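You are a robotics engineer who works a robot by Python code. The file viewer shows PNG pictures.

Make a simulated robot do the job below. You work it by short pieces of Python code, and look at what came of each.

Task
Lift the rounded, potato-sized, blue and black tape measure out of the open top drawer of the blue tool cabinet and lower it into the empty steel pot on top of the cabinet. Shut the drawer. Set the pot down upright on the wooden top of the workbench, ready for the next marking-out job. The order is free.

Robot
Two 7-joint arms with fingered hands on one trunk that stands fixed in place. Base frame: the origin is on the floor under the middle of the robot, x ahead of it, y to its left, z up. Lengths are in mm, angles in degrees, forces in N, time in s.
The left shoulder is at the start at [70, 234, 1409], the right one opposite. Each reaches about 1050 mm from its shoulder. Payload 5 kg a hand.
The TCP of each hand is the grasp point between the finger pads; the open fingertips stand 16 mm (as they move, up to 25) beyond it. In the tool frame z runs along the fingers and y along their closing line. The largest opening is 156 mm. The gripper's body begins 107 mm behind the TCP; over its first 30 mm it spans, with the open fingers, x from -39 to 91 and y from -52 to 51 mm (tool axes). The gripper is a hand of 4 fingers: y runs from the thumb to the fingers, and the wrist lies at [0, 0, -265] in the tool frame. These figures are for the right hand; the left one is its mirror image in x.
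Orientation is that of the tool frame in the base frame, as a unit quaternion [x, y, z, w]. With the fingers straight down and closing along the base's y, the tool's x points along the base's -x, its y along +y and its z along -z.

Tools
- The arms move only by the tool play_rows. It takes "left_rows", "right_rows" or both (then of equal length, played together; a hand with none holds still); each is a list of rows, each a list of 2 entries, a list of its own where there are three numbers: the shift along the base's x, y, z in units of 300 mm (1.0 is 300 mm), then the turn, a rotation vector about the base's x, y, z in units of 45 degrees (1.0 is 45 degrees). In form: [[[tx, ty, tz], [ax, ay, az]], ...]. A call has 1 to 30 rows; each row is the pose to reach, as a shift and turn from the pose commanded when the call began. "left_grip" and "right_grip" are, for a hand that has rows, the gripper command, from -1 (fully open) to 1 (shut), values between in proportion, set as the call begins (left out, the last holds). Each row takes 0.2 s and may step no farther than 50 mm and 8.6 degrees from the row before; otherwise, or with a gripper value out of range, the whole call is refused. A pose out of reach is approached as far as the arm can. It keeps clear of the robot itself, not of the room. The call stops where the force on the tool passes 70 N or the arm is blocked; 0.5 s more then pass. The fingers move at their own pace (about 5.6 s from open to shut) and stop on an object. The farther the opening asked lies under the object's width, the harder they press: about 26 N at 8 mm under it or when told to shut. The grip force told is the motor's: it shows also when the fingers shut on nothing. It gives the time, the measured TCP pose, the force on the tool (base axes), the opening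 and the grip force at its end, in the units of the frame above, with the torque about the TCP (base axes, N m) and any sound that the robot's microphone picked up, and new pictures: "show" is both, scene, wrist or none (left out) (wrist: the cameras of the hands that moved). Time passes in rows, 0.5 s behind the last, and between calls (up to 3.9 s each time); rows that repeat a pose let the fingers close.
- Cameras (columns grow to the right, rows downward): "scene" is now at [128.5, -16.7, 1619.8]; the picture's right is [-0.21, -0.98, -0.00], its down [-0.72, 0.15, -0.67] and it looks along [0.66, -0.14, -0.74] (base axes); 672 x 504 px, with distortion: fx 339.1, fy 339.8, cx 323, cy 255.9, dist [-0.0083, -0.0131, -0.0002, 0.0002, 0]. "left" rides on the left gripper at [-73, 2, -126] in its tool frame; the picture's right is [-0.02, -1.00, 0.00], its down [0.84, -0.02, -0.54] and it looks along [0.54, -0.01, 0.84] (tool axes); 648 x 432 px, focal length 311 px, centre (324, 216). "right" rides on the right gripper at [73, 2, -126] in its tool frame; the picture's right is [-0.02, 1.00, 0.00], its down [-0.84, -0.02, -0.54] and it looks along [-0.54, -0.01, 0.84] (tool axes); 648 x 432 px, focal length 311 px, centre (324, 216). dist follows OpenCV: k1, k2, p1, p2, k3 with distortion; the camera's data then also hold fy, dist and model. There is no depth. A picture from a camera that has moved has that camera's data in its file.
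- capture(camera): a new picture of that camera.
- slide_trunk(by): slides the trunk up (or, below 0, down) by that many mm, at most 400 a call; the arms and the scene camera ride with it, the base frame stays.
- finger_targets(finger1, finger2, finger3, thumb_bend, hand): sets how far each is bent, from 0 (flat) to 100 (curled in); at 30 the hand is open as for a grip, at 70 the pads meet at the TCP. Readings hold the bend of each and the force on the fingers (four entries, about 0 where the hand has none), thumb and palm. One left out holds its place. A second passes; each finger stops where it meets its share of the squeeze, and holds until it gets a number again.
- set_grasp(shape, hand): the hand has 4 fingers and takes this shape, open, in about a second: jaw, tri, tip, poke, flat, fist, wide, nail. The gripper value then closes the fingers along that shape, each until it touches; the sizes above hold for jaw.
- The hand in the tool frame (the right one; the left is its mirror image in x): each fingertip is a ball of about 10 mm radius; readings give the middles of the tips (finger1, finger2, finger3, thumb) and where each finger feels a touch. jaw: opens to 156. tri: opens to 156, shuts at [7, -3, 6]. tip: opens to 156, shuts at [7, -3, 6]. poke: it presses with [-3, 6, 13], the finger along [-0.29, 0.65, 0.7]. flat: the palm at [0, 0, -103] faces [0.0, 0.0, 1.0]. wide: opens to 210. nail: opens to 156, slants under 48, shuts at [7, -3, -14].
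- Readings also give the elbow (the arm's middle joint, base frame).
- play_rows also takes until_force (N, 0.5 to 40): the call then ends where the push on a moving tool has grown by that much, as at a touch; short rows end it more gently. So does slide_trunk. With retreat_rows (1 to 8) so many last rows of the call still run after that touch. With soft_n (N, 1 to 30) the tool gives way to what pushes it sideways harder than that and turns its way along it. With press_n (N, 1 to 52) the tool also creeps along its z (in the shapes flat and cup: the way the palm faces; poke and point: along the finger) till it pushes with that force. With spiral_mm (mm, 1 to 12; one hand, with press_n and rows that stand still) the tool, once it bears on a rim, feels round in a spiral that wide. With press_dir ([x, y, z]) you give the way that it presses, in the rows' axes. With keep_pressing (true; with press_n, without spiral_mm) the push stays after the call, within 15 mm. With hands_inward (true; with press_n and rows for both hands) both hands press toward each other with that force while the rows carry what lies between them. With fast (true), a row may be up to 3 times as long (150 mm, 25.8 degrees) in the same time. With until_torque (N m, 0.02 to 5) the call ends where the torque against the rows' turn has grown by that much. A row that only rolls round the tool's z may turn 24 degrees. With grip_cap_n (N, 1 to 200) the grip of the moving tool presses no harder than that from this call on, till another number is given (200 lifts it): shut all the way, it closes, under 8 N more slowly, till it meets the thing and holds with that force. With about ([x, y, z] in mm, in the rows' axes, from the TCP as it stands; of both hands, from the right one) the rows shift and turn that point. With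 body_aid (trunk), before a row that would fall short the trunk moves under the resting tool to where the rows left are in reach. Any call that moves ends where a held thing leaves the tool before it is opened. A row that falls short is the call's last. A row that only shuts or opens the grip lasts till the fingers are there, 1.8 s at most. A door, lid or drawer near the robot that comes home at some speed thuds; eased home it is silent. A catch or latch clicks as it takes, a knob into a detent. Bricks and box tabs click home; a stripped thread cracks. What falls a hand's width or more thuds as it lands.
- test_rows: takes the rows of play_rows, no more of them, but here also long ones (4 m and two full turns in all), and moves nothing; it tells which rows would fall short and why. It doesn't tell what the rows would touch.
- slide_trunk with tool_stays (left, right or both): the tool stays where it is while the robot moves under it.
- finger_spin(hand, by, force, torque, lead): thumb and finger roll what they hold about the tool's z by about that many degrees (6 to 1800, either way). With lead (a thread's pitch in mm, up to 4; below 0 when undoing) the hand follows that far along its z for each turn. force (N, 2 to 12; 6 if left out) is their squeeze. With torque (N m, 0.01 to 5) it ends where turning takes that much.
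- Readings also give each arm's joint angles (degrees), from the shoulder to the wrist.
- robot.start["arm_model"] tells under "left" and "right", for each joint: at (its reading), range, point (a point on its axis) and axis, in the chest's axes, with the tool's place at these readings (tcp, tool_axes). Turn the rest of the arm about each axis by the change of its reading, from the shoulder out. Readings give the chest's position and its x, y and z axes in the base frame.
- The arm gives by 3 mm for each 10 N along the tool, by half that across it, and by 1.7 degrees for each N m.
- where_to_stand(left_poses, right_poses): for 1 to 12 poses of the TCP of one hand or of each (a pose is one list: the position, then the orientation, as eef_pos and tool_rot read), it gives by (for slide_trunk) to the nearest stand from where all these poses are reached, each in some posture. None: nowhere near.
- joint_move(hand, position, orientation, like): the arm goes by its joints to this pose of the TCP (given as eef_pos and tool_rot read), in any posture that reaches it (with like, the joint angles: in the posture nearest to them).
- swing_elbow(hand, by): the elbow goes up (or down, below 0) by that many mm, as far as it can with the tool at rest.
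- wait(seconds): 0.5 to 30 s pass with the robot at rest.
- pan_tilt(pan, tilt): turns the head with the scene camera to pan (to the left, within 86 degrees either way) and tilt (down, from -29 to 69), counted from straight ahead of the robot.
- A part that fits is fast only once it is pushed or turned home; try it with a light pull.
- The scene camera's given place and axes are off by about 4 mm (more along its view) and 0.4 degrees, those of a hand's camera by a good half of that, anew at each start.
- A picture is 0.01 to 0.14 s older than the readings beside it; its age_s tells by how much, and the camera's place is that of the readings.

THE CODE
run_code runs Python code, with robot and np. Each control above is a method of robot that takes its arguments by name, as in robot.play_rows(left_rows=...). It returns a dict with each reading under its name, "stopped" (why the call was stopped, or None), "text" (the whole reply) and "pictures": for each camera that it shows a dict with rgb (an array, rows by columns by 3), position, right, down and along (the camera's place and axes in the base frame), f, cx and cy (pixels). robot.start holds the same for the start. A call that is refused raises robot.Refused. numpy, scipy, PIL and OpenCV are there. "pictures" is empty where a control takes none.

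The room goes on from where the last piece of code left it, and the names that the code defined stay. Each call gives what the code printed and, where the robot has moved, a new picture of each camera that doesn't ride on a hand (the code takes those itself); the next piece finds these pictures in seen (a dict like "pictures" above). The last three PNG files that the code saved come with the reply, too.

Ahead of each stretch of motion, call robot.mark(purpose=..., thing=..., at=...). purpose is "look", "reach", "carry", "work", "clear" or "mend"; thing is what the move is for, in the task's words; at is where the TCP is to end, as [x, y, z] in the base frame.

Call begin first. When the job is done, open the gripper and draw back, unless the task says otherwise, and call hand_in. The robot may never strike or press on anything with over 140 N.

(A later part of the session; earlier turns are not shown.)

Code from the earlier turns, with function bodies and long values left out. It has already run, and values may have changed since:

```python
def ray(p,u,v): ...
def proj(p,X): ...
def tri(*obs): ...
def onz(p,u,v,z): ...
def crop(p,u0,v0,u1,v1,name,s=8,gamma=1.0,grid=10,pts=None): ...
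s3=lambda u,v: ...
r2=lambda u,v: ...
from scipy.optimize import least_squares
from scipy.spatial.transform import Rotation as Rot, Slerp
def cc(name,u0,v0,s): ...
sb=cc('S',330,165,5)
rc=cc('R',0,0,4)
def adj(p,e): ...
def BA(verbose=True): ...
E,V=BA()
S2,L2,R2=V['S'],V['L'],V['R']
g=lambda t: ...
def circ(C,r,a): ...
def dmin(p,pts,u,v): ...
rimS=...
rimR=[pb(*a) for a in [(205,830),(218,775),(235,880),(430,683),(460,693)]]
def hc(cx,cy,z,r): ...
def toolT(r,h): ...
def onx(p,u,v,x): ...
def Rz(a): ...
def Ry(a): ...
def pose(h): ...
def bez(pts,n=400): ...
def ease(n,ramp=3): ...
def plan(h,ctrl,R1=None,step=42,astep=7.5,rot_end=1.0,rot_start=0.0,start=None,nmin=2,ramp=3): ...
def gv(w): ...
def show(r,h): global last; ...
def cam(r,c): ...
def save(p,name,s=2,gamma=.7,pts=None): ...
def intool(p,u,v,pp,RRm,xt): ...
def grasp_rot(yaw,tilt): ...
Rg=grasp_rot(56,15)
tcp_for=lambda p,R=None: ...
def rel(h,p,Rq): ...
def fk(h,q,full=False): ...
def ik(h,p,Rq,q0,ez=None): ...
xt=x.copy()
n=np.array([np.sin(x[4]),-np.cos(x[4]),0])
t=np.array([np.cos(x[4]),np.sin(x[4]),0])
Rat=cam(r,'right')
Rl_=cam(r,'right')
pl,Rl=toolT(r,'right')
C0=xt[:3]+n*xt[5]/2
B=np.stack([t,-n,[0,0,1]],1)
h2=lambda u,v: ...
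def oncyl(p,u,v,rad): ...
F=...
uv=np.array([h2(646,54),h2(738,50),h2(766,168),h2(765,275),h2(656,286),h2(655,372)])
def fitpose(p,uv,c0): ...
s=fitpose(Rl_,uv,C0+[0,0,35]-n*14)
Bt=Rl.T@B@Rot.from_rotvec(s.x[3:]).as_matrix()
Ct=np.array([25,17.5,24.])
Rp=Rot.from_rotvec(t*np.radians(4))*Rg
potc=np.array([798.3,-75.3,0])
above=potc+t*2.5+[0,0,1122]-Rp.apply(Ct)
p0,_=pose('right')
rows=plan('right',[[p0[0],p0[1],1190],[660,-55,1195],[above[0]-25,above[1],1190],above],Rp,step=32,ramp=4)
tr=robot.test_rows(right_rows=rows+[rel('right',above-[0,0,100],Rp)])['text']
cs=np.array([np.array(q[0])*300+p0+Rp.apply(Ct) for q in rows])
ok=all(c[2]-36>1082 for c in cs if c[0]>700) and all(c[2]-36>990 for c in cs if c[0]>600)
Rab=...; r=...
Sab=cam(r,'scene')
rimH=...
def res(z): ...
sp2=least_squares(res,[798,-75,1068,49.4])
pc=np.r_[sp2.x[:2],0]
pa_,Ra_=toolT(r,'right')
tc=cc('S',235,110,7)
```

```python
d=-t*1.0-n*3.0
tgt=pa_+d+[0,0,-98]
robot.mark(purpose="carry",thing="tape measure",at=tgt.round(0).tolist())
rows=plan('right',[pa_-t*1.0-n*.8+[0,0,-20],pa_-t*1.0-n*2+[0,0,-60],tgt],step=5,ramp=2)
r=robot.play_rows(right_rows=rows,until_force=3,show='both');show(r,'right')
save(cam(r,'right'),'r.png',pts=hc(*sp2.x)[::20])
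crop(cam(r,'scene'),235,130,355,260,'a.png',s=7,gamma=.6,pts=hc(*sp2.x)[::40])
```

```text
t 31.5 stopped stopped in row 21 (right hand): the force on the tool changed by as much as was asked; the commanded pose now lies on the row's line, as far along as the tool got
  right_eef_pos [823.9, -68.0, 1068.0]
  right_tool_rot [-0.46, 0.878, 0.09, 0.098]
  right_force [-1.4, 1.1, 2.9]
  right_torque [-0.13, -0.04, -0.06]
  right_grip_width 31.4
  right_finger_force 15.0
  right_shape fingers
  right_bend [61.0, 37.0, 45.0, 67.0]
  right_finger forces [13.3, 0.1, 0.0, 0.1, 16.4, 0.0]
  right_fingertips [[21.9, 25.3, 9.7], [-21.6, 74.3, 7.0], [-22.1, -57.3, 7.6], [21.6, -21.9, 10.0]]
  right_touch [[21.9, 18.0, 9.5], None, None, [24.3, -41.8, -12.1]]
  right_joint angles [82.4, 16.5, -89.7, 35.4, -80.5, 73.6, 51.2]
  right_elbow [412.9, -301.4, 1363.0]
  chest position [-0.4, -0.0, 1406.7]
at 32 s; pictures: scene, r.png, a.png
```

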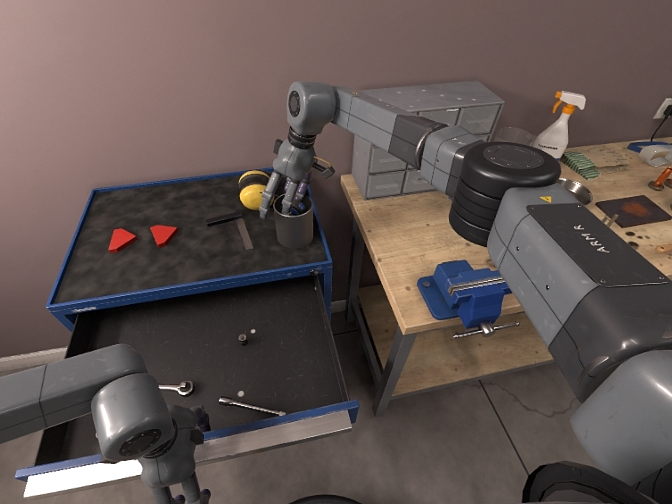

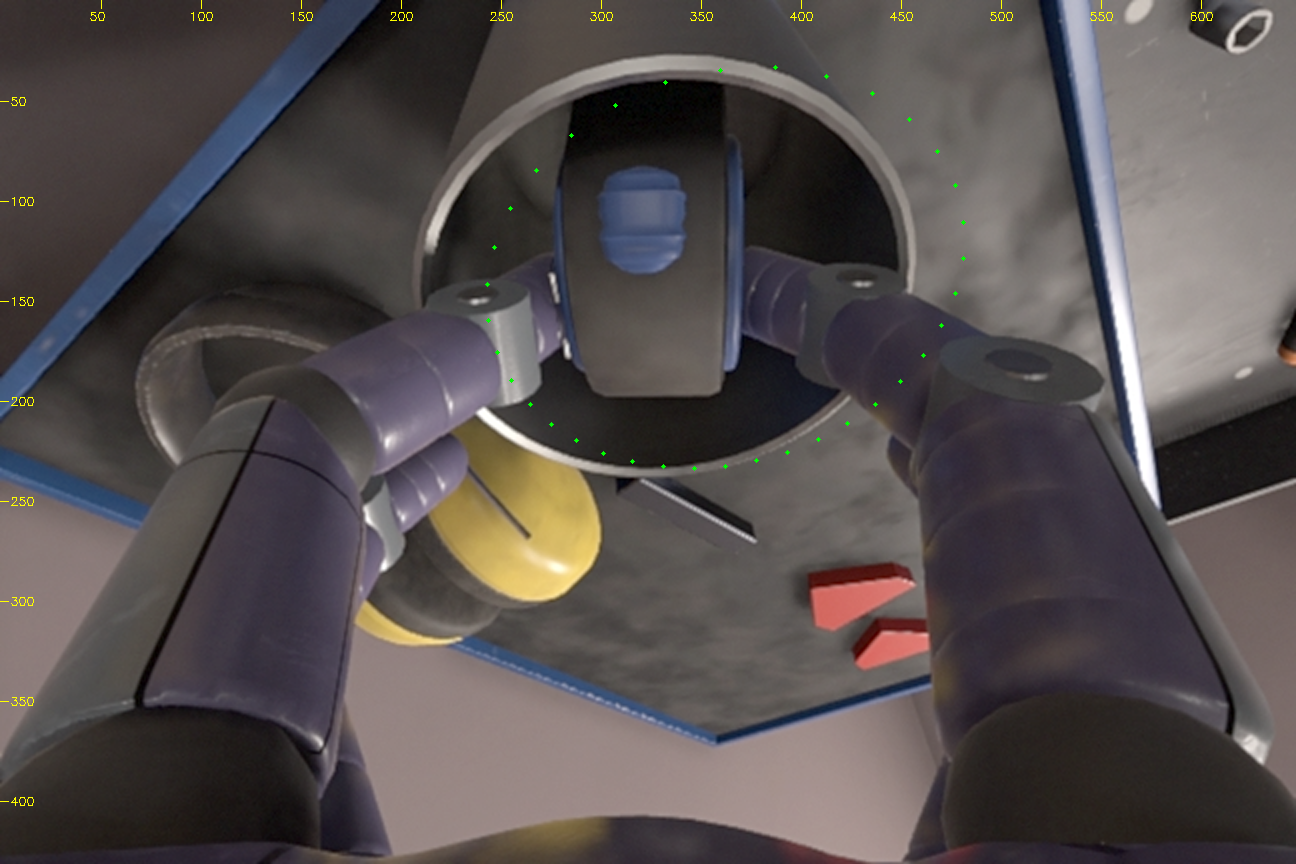

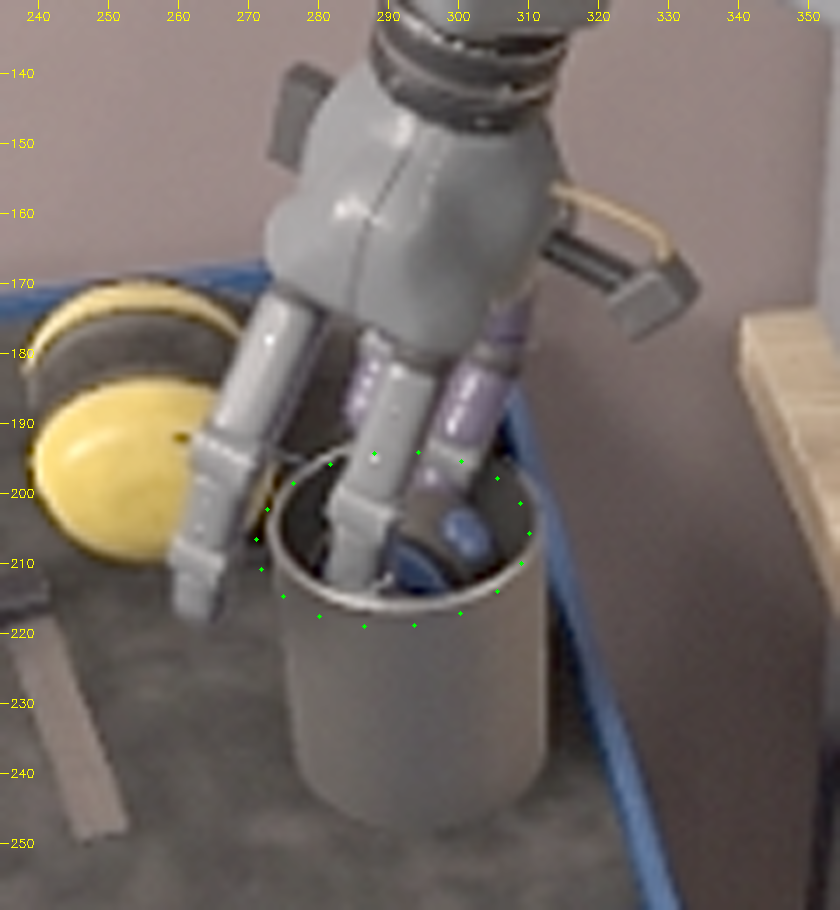

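```python
rin=r;Rin=cam(r,'right');Sin=cam(r,'scene');pi_,Ri_=toolT(r,'right')
td=cc('S',235,130,7)
rimH2=[h2(*a) for a in [(422,290),(430,220),(480,140),(570,85),(680,65),(790,95),(870,160),(907,240),(905,290),(820,420),(740,460),(640,472),(550,457),(490,422)]]
rimS2=[td(*a)[1:] for a in [(270,528),(282,565),(330,595),(400,605),(470,592),(525,560),(542,515),(520,475),(300,475)]]
botS2=[td(*a)[1:] for a in [(320,795),(370,820),(430,826),(490,810),(530,783)]]
def res(z):
    a=hc(*z)
    return [dmin(Sin,a,u,v) for u,v in rimS2]+[dmin(Rin,a,u,v)*.6 for u,v in rimH2]
sp3=least_squares(res,[808,-83,1068,49.4]);print(sp3.x.round(1),sp3.fun.round(1))
print('base',least_squares(lambda z:[dmin(Sin,hc(z[0],z[1],954.6,48.1),u,v) for u,v in botS2],[805,-80]).x)
pc=np.r_[sp3.x[:2],0]
dT=intool(Rin,*h2(477,294),pi_,Ri_,33);d1=intool(Rin,*h2(858,278),pi_,Ri_,33);print(dT,d1)
for nm,q in dict(tip1=r['right_fingertips'][0],dip1=[22,*d1[1:]],tipT=r['right_fingertips'][3],dipT=[22,*dT[1:]],touch=r['right_touch'][3],f2=[-21.6,74.3,7],f3=[-22,-57.3,7.6]).items():
    w=(pi_+Ri_@np.array(q)-pc)@B;print(nm,w.round(1),np.hypot(*w[:2]).round(1))
```

```text
[ 806.9  -83.5 1069.6   50.4] [0.1 0.3 0.1 0.4 0.5 0.1 0.4 1.  0.7 1.  0.3 1.3 0.7 0.6 1.4 1.4 0.7 0.9
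 1.1 0.6 0.5 0.2 0.5]
base [807.29412355 -82.78461416]
[ 33.  -31.  -16.2] [ 33.   43.2 -12.2]
tip1 [   3.7   20.9 1054.8] 21.2
dip1 [  -1.9   37.4 1077.1] 37.4
tipT [   3.9  -26.2 1051.4] 26.5
dipT [  -3.2  -36.9 1075.9] 37.1
touch [  -4.4  -47.4 1070.6] 47.6
f2 [  45.3   68.7 1071.8] 82.3
f3 [  45.3  -62.6 1062.4] 77.3
at 32 s; pictures: none, as the robot has not moved
```

```python
r=robot.finger_targets(finger1=61.5,thumb_bend=67,hand='right');show(r,'right');print([l for l in r['text'].split('\n') if not l.startswith(('left','right'))])
c1=robot.capture(camera='right');Rin=cam(c1,'right');save(Rin,'r.png',pts=hc(*sp3.x)[::20])
```

```text
t 32.5 stopped None
  right_eef_pos [824.0, -68.9, 1066.3]
  right_tool_rot [-0.46, 0.878, 0.089, 0.096]
  right_force [0.9, -0.5, 0.3]
  right_mean force [0.3, -0.18, 2.05]
  right_torque [-0.07, -0.02, -0.02]
  right_grip_width 32.0
  right_finger_force 7.0
  right_shape fingers
  right_bend [56.0, 37.0, 45.0, 67.0]
  right_finger forces [7.1, 0.0, 0.1, 0.1, 7.6, 0.0]
  right_fingertips [[22.3, 36.7, 6.1], [-21.6, 74.3, 7.0], [-22.1, -57.3, 7.6], [21.9, -7.7, 1.6]]
  right_touch [[22.5, 30.3, 5.0], None, None, [22.0, -1.3, 3.2]]
  right_joint angles [82.2, 16.4, -89.6, 35.1, -80.4, 73.7, 50.9]
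  right_elbow [412.7, -299.9, 1358.9]
  chest position [0.5, 0.1, 1408.1]
['time_s: 32.5', 'trunk travel left (down, up): [-794.0, 146.0]', 'chest position: [0.5, 0.1, 1408.1]', 'chest axes: [[1.0, -0.0001, -0.0002], [0.0001, 1.0, 0.0], [0.0002, 0.0, 1.0]]', 'head pan, tilt: [-11.9, 47.6]']
at 33 s; pictures: scene, r.png
```

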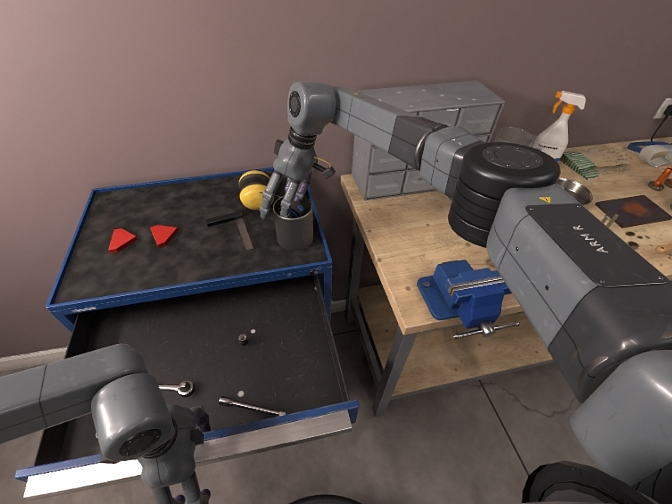

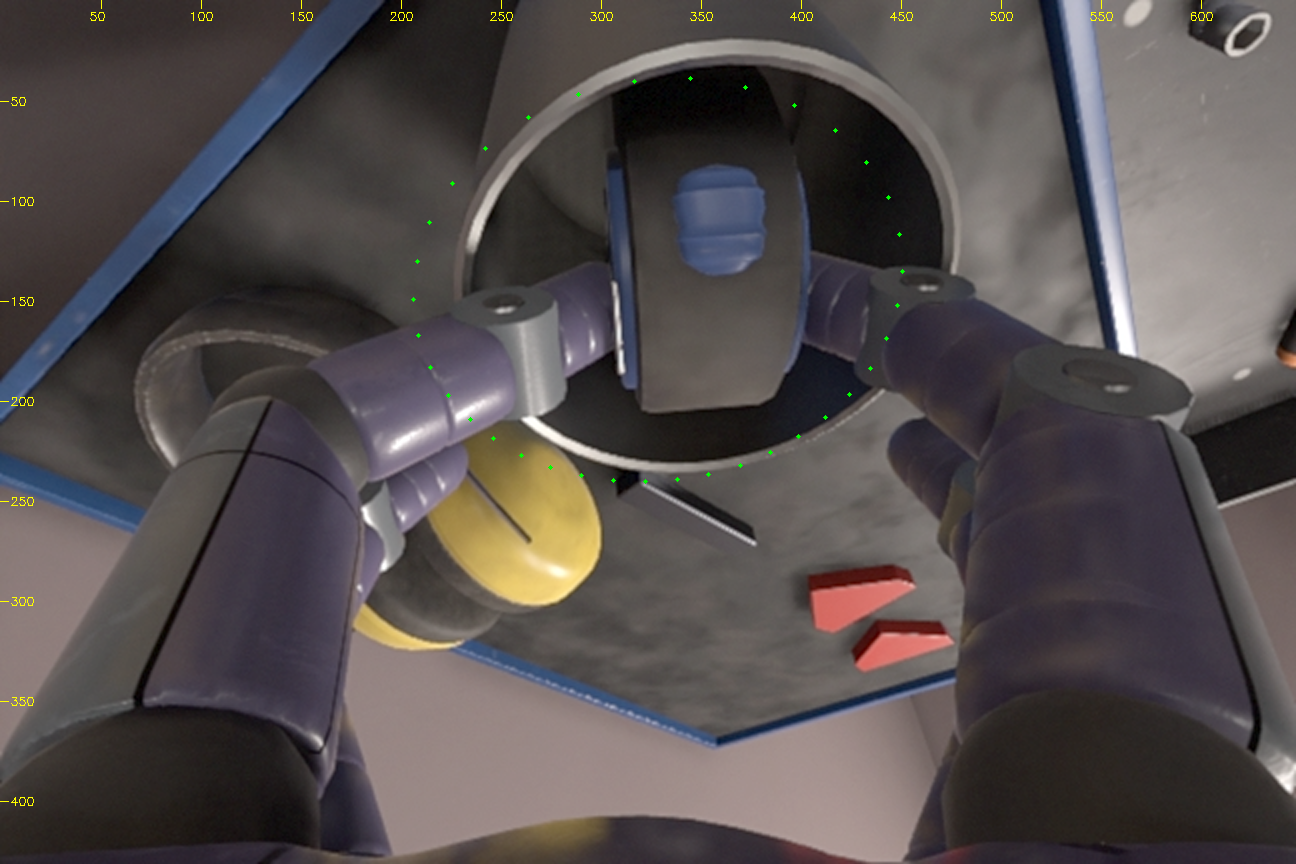

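```python
c1=robot.capture(camera='scene');Sin=cam(c1,'scene')
crop(Sin,235,130,355,260,'a.png',s=7,gamma=.6,pts=np.r_[hc(*sp3.x)[::40],hc(807.3,-82.8,954.6,48.1)[::40]])
c1=robot.capture(camera='right');Rin=cam(c1,'right');save(Rin,'r.png',pts=hc(*sp3.x)[::20]);print(c1['text'])
```

```text
taken
at 33 s; pictures: a.png, r.png
```

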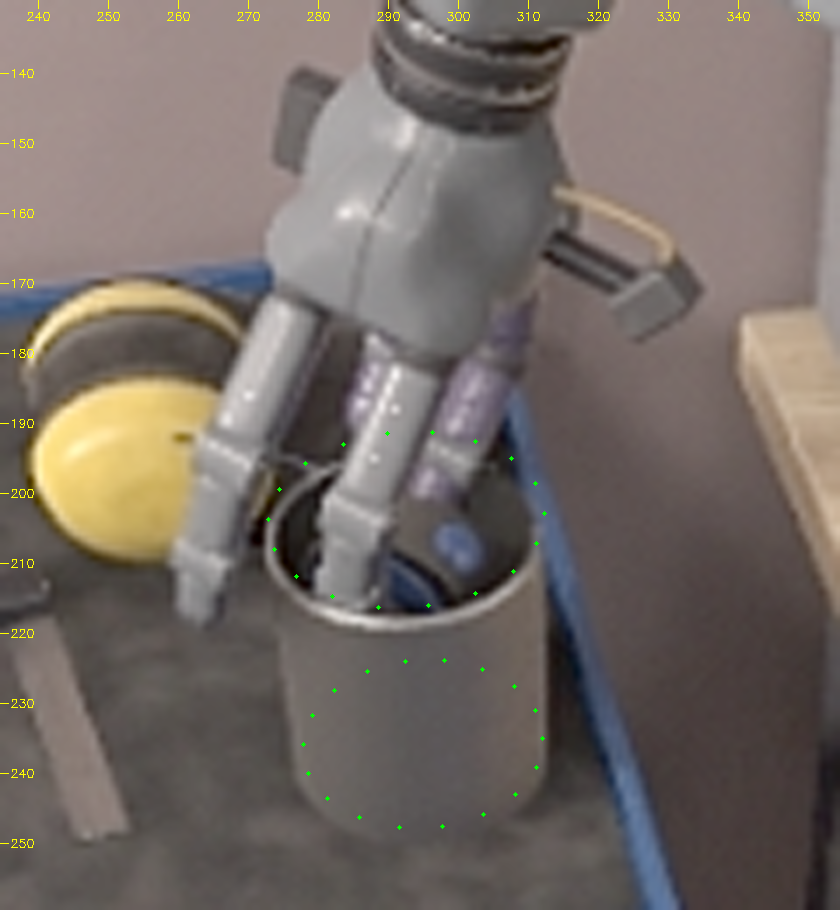

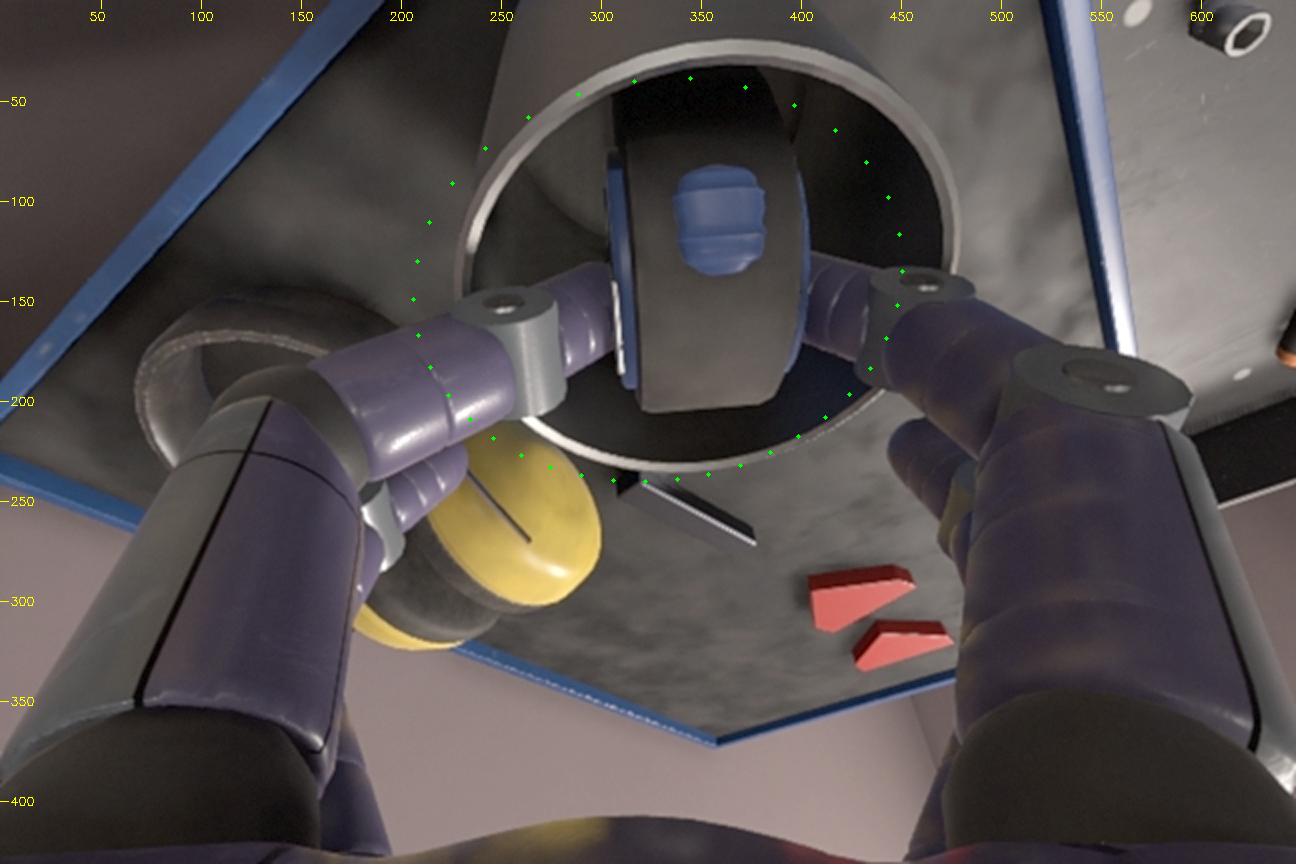

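```python
robot.mark(purpose="clear",thing="tape measure",at=[824,-69,1110])
r=robot.finger_targets(finger1=59,thumb_bend=63,hand='right');show(r,'right');print([l for l in r['text'].split('\n') if not l.startswith(('left','right'))])
c1=robot.capture(camera='scene');Sin=cam(c1,'scene')
crop(Sin,235,130,355,260,'a.png',s=7,gamma=.6,pts=np.r_[hc(*sp3.x)[::40],hc(807.3,-82.8,954.6,48.1)[::40]])
c1=robot.capture(camera='right');Rin=cam(c1,'right');save(Rin,'r.png',pts=hc(*sp3.x)[::20])
```

```text
t 33.9 stopped None
  right_eef_pos [824.3, -68.6, 1065.5]
  right_tool_rot [-0.461, 0.877, 0.091, 0.097]
  right_force [0.5, 0.0, 1.7]
  right_mean force [0.14, -0.03, 2.04]
  right_torque [-0.02, 0.06, 0.04]
  right_grip_width 29.6
  right_finger_force 1.1
  right_shape fingers
  right_bend [56.0, 37.0, 45.0, 68.0]
  right_finger forces [1.8, 0.0, 0.0, 0.0, 1.1, 0.0]
  right_fingertips [[22.3, 36.7, 6.1], [-21.6, 74.3, 7.0], [-22.1, -57.3, 7.6], [21.9, -7.9, 2.8]]
  right_touch [[23.6, 61.0, -5.9], None, None, [22.9, -32.3, -12.7]]
  right_joint angles [82.2, 16.4, -89.6, 35.0, -80.3, 73.7, 50.8]
  right_elbow [411.1, -300.1, 1361.0]
  chest position [0.7, 0.1, 1408.1]
['time_s: 33.9', 'trunk travel left (down, up): [-794.0, 146.0]', 'chest position: [0.7, 0.1, 1408.1]', 'chest axes: [[1.0, -0.0001, -0.0002], [0.0001, 1.0, 0.0], [0.0002, 0.0, 1.0]]', 'head pan, tilt: [-11.9, 47.6]']
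at 34 s; pictures: scene, a.png, r.png
```

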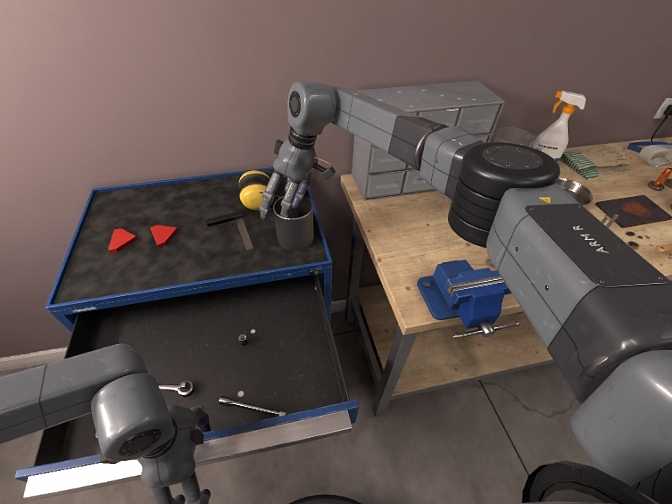

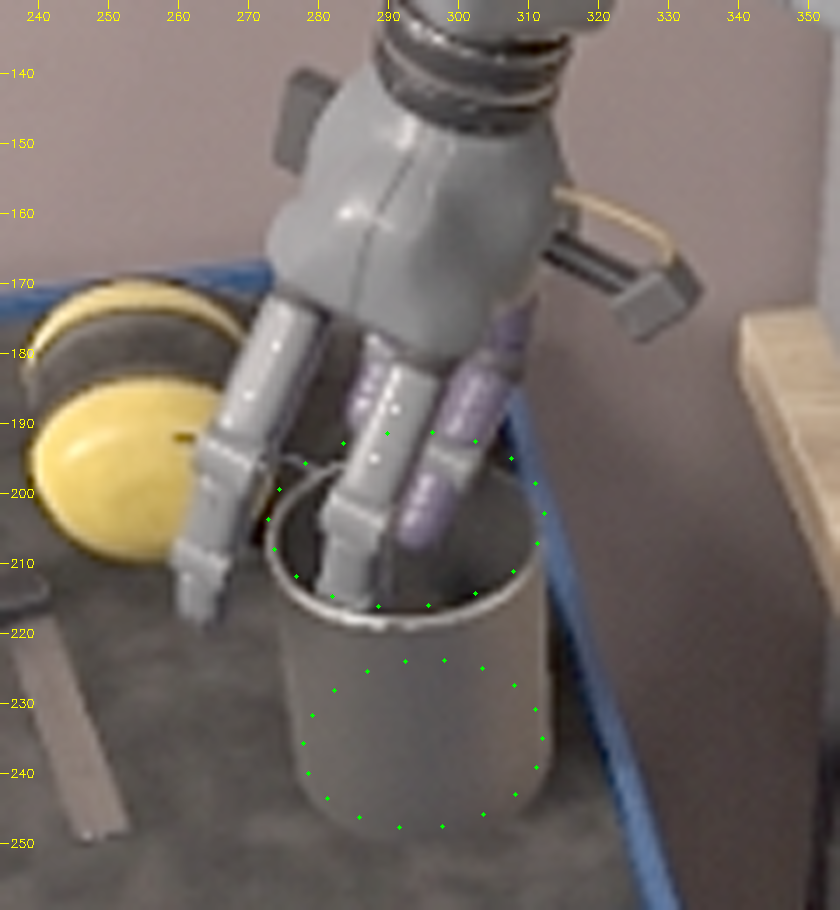

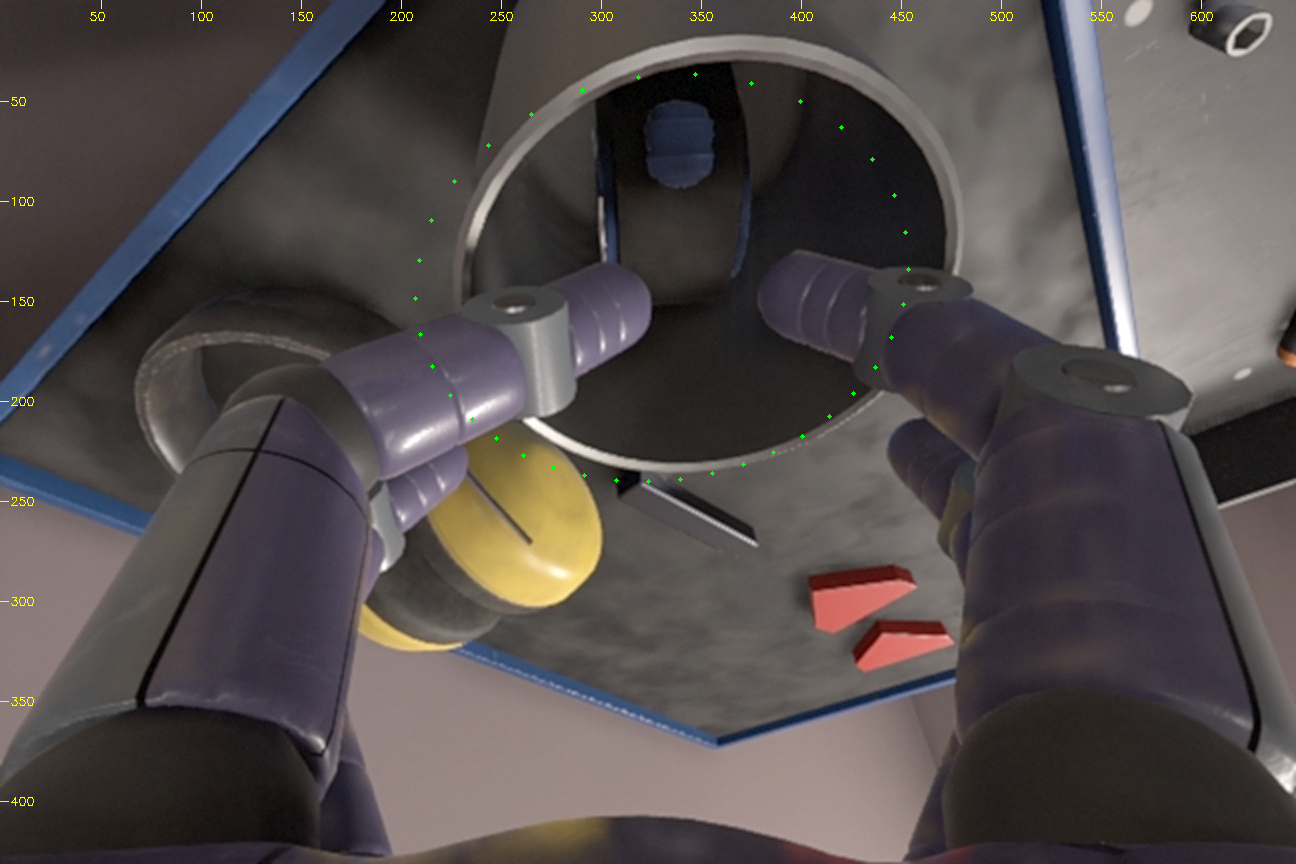

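```python
p0,_=pose('right')
rows=plan('right',[p0+n*12+t*4+[0,0,3],p0+n*11+t*4+[0,0,15],p0+n*11+t*4+[0,0,45]],step=6,ramp=2)
r=robot.play_rows(right_rows=rows,show='both');show(r,'right');print([l for l in r['text'].split('\n') if not l.startswith(('left','right'))])
Sin=cam(r,'scene');crop(Sin,235,130,355,260,'a.png',s=7,gamma=.6,pts=np.r_[hc(*sp3.x)[::40],hc(807.3,-82.8,954.6,48.1)[::40]])
Rin=cam(r,'right');save(Rin,'r.png',pts=hc(*sp3.x)[::20])
```

```text
t 35.1 stopped stopped in row 5 (right hand): the held thing left the tool; the commanded pose is now the measured one
  right_eef_pos [833.9, -72.0, 1079.1]
  right_tool_rot [-0.46, 0.878, 0.091, 0.098]
  right_force [0.3, 0.6, 0.1]
  right_torque [-0.01, -0.04, -0.04]
  right_grip_width 33.2
  right_finger_force 0.0
  right_shape fingers
  right_bend [59.0, 37.0, 45.0, 64.0]
  right_finger forces [0.1, 0.1, 0.0, 0.1, 0.1, 0.1]
  right_fingertips [[21.9, 31.1, 6.0], [-21.6, 74.3, 7.0], [-22.1, -57.3, 7.6], [21.6, -16.9, 3.9]]
  right_joint angles [83.1, 14.3, -89.2, 30.7, -79.8, 75.0, 48.8]
  right_elbow [415.2, -287.0, 1366.8]
  chest position [0.4, 0.3, 1408.1]
['time_s: 35.1', 'trunk travel left (down, up): [-794.0, 146.0]', 'chest position: [0.4, 0.3, 1408.1]', 'chest axes: [[1.0, 0.0, -0.0001], [0.0, 1.0, -0.0001], [0.0001, 0.0001, 1.0]]', 'head pan, tilt: [-11.9, 47.6]', 'stopped in row 5 (right hand): the held thing left the tool; the commanded pose is now the measured one']
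at 35 s; pictures: scene, a.png, r.png
```

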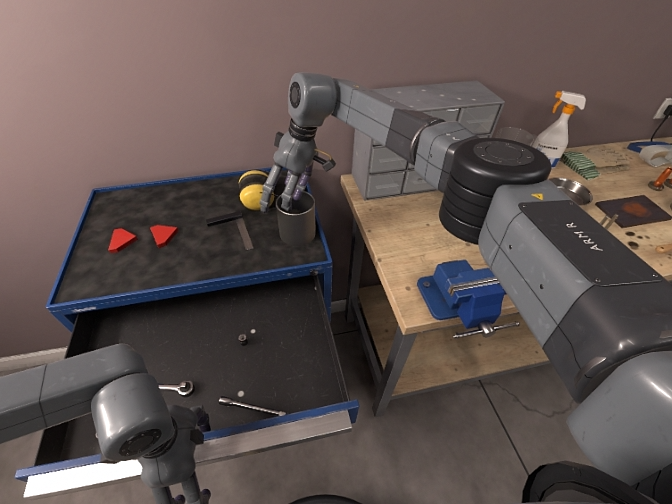

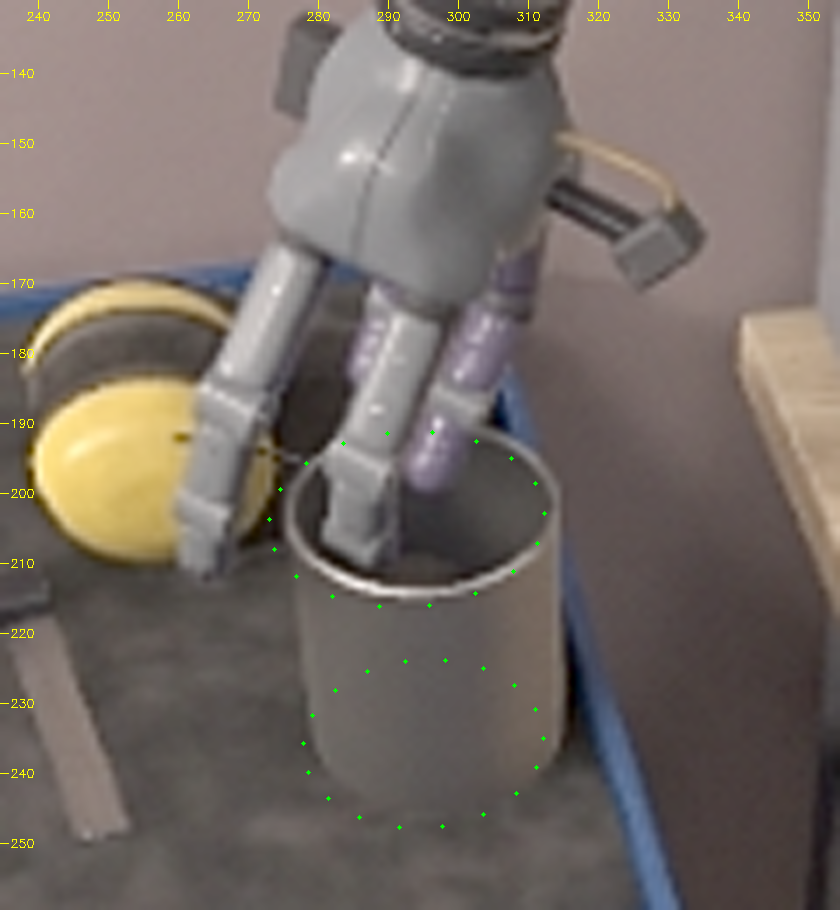

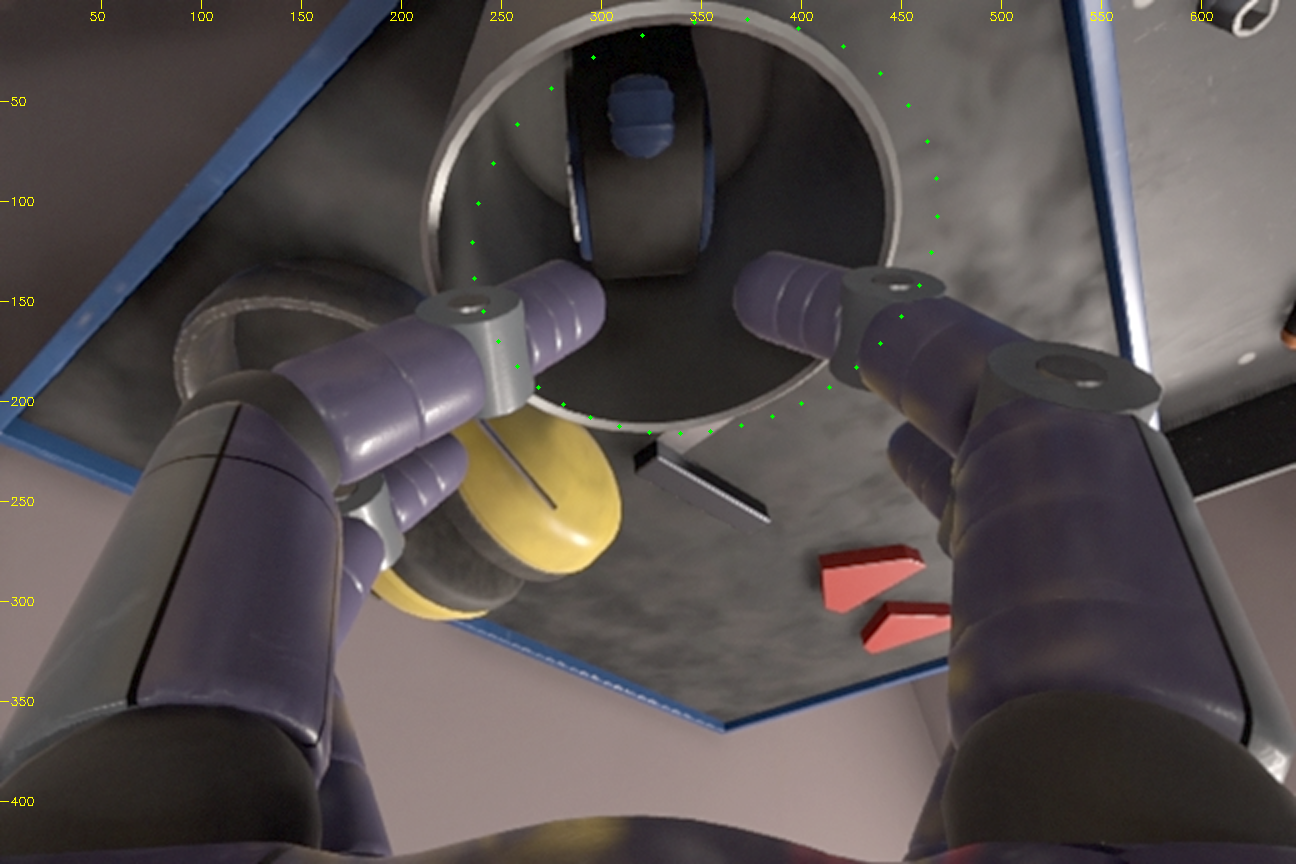

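```python
rimH3=[h2(*a) for a in [(432,275),(433,200),(470,115),(550,45),(665,12),(770,32),(850,95),(892,185),(888,255),(815,365),(740,410),(650,428),(560,410)]]
rimS3=[td(*a)[1:] for a in [(288,515),(302,555),(350,583),(420,592),(490,578),(540,545),(558,502),(540,462),(490,435),(315,467)]]
def res(z):
    a=hc(*z)
    return [dmin(Sin,a,u,v) for u,v in rimS3]+[dmin(Rin,a,u,v)*.6 for u,v in rimH3]
sp4=least_squares(res,[815,-92,1068,49.4]);print(sp4.x.round(1),sp4.fun.round(1))
Rq=grasp_rot(25,15)
GP=np.array([sp4.x[0],sp4.x[1],1024])-Rq.apply([0,0,6])
print(GP)
print('vise rear',onz(R2,*rc(1100,555)[1:],960),onz(R2,*rc(1100,545)[1:],980),tri(g(sb(540,497)),g(rc(1188,540))))
place=np.array([775,-455,894.])
crop(S2,330,165,560,350,'a.png',s=5,gamma=.8,pts=hc(*place,50)[::20])
Rb=grasp_rot(-10,15)
PB=place+[0,0,1024-954.6]-Rb.apply([0,0,6])
print(robot.test_rows(right_rows=[rel('right',GP+[0,0,85],Rq),rel('right',GP,Rq),rel('right',GP+[0,0,70],Rq),rel('right',PB+[0,0,120],Rb),rel('right',PB,Rb)])['text'])
```

```text
[ 813.5  -90.2 1068.6   49.7] [0.1 0.4 0.1 0.3 0.3 0.1 0.1 0.  0.5 0.8 0.7 0.1 0.3 0.2 0.3 0.1 0.8 0.5
 0.7 0.1 0.  0.3 0.6]
[ 812.11177335  -90.82013126 1029.79555496]
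vise rear [ 628.2 -464.8  960. ] [ 617.  -460.9  980. ] (array([ 620.6, -425.5,  964.5]), [0.5, 0.5])
every row is in reach
right fingertips at the last pose, as now bent (base frame): [[760.0, -420.0, 958.0], [809.0, -385.0, 969.0], [787.0, -514.0, 968.0], [751.0, -467.0, 960.0]]
at 35 s; pictures: scene, a.png
```

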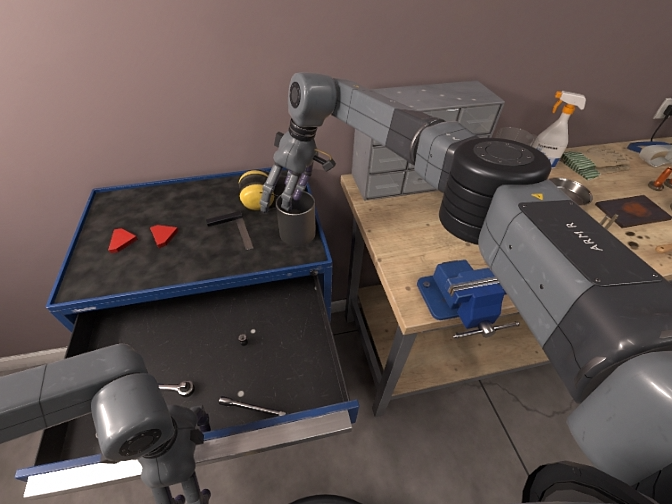

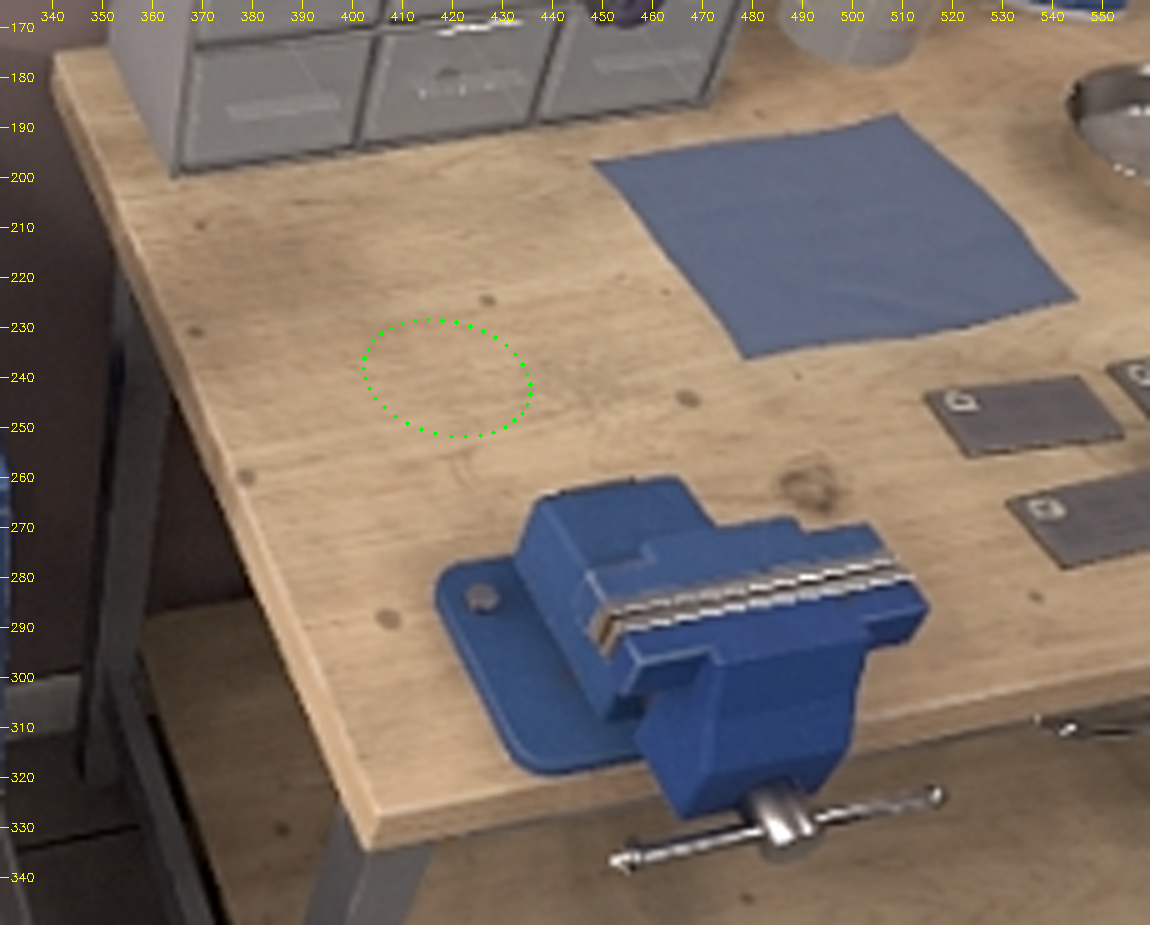

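```python
robot.mark(purpose="reach",thing="steel pot",at=GP.round(0).tolist())
p0,_=pose('right')
r=robot.play_rows(right_rows=plan('right',[p0+[0,0,28]],step=14,ramp=1.5));last=r
r=robot.play_rows(right_rows=plan('right',[GP+[0,0,84],GP+[0,0,75]],Rq,nmin=14),right_grip=gv(130),show='both');show(r,'right')
save(cam(r,'right'),'r.png',pts=hc(*sp4.x)[::20])
```

```text
t 38.9 stopped None
  right_eef_pos [812.4, -89.6, 1102.8]
  right_tool_rot [-0.214, 0.968, 0.031, 0.129]
  right_force [0.2, 0.0, -0.7]
  right_torque [-0.01, -0.01, 0.0]
  right_grip_width 128.5
  right_finger_force 0.0
  right_shape jaw
  right_bend [37.0, 37.0, 37.0, 37.0]
  right_finger forces [0.0, 0.1, 0.0, 0.0, 0.0, 0.1]
  right_fingertips [[22.0, 74.1, 6.6], [-21.6, 74.3, 7.0], [-22.2, -73.8, 6.4], [22.1, -74.9, 6.2]]
  right_joint angles [88.3, 26.0, -94.1, 55.5, -89.6, 69.9, 94.8]
  right_elbow [400.0, -358.0, 1395.8]
  chest position [0.5, 0.1, 1408.1]
at 39 s; pictures: scene, r.png
```

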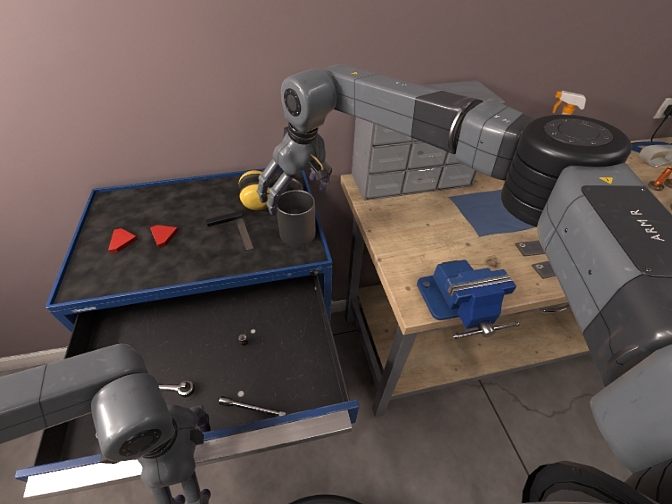

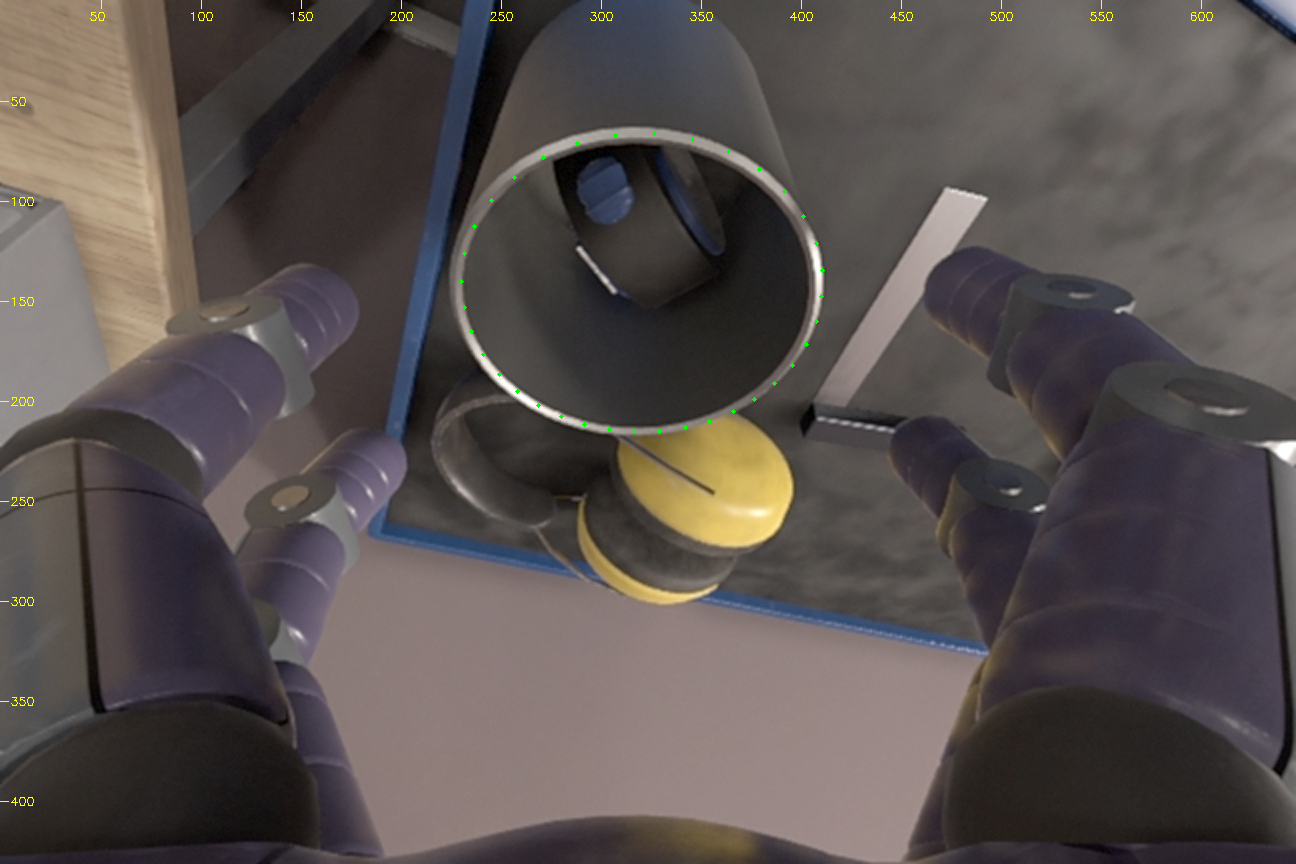

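```python
r=robot.play_rows(right_rows=plan('right',[GP],Rq,step=16,ramp=2),right_grip=gv(116));last=r
print(r['stopped'],r['right_eef_pos'],r['right_force'],r['right_finger forces'])
Z=[[0,0,0],[0,0,0]]
if r['stopped'] is None and max(r['right_finger forces'])<1:
    r=robot.play_rows(right_rows=[Z],right_grip=1,show='both')
show(r,'right')
if r['pictures']: save(cam(r,'right'),'r.png',pts=hc(*sp4.x)[::20])
```

```text
None [812.0, -91.3, 1031.8] [0.3, -0.4, 0.6] [0.0, 0.1, 0.0, 0.0, 0.0, 0.0]
t 42.7 stopped None
  right_eef_pos [812.2, -92.3, 1031.3]
  right_tool_rot [-0.215, 0.968, 0.025, 0.126]
  right_force [0.7, 0.3, 0.1]
  right_mean force [-0.13, 0.1, 0.08]
  right_torque [-0.07, 0.03, 0.01]
  right_grip_width 83.6
  right_finger_force 26.5
  right_shape jaw
  right_bend [49.0, 49.0, 49.0, 48.0]
  right_finger forces [23.7, 22.1, 22.8, 0.0, 20.6, 0.0]
  right_fingertips [[22.2, 49.4, 6.5], [-21.9, 51.2, 5.7], [-22.0, -52.0, 5.8], [22.6, -51.9, 6.0]]
  right_touch [[19.7, 44.0, 6.1], [-19.3, 46.5, 5.3], [-20.1, -45.8, 5.8], [19.6, -47.1, 7.2]]
  right_joint angles [83.0, 24.1, -95.4, 52.2, -91.3, 64.8, 93.8]
  right_elbow [399.5, -346.7, 1364.9]
  chest position [0.7, 0.4, 1408.1]
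at 43 s; pictures: scene, r.png
```

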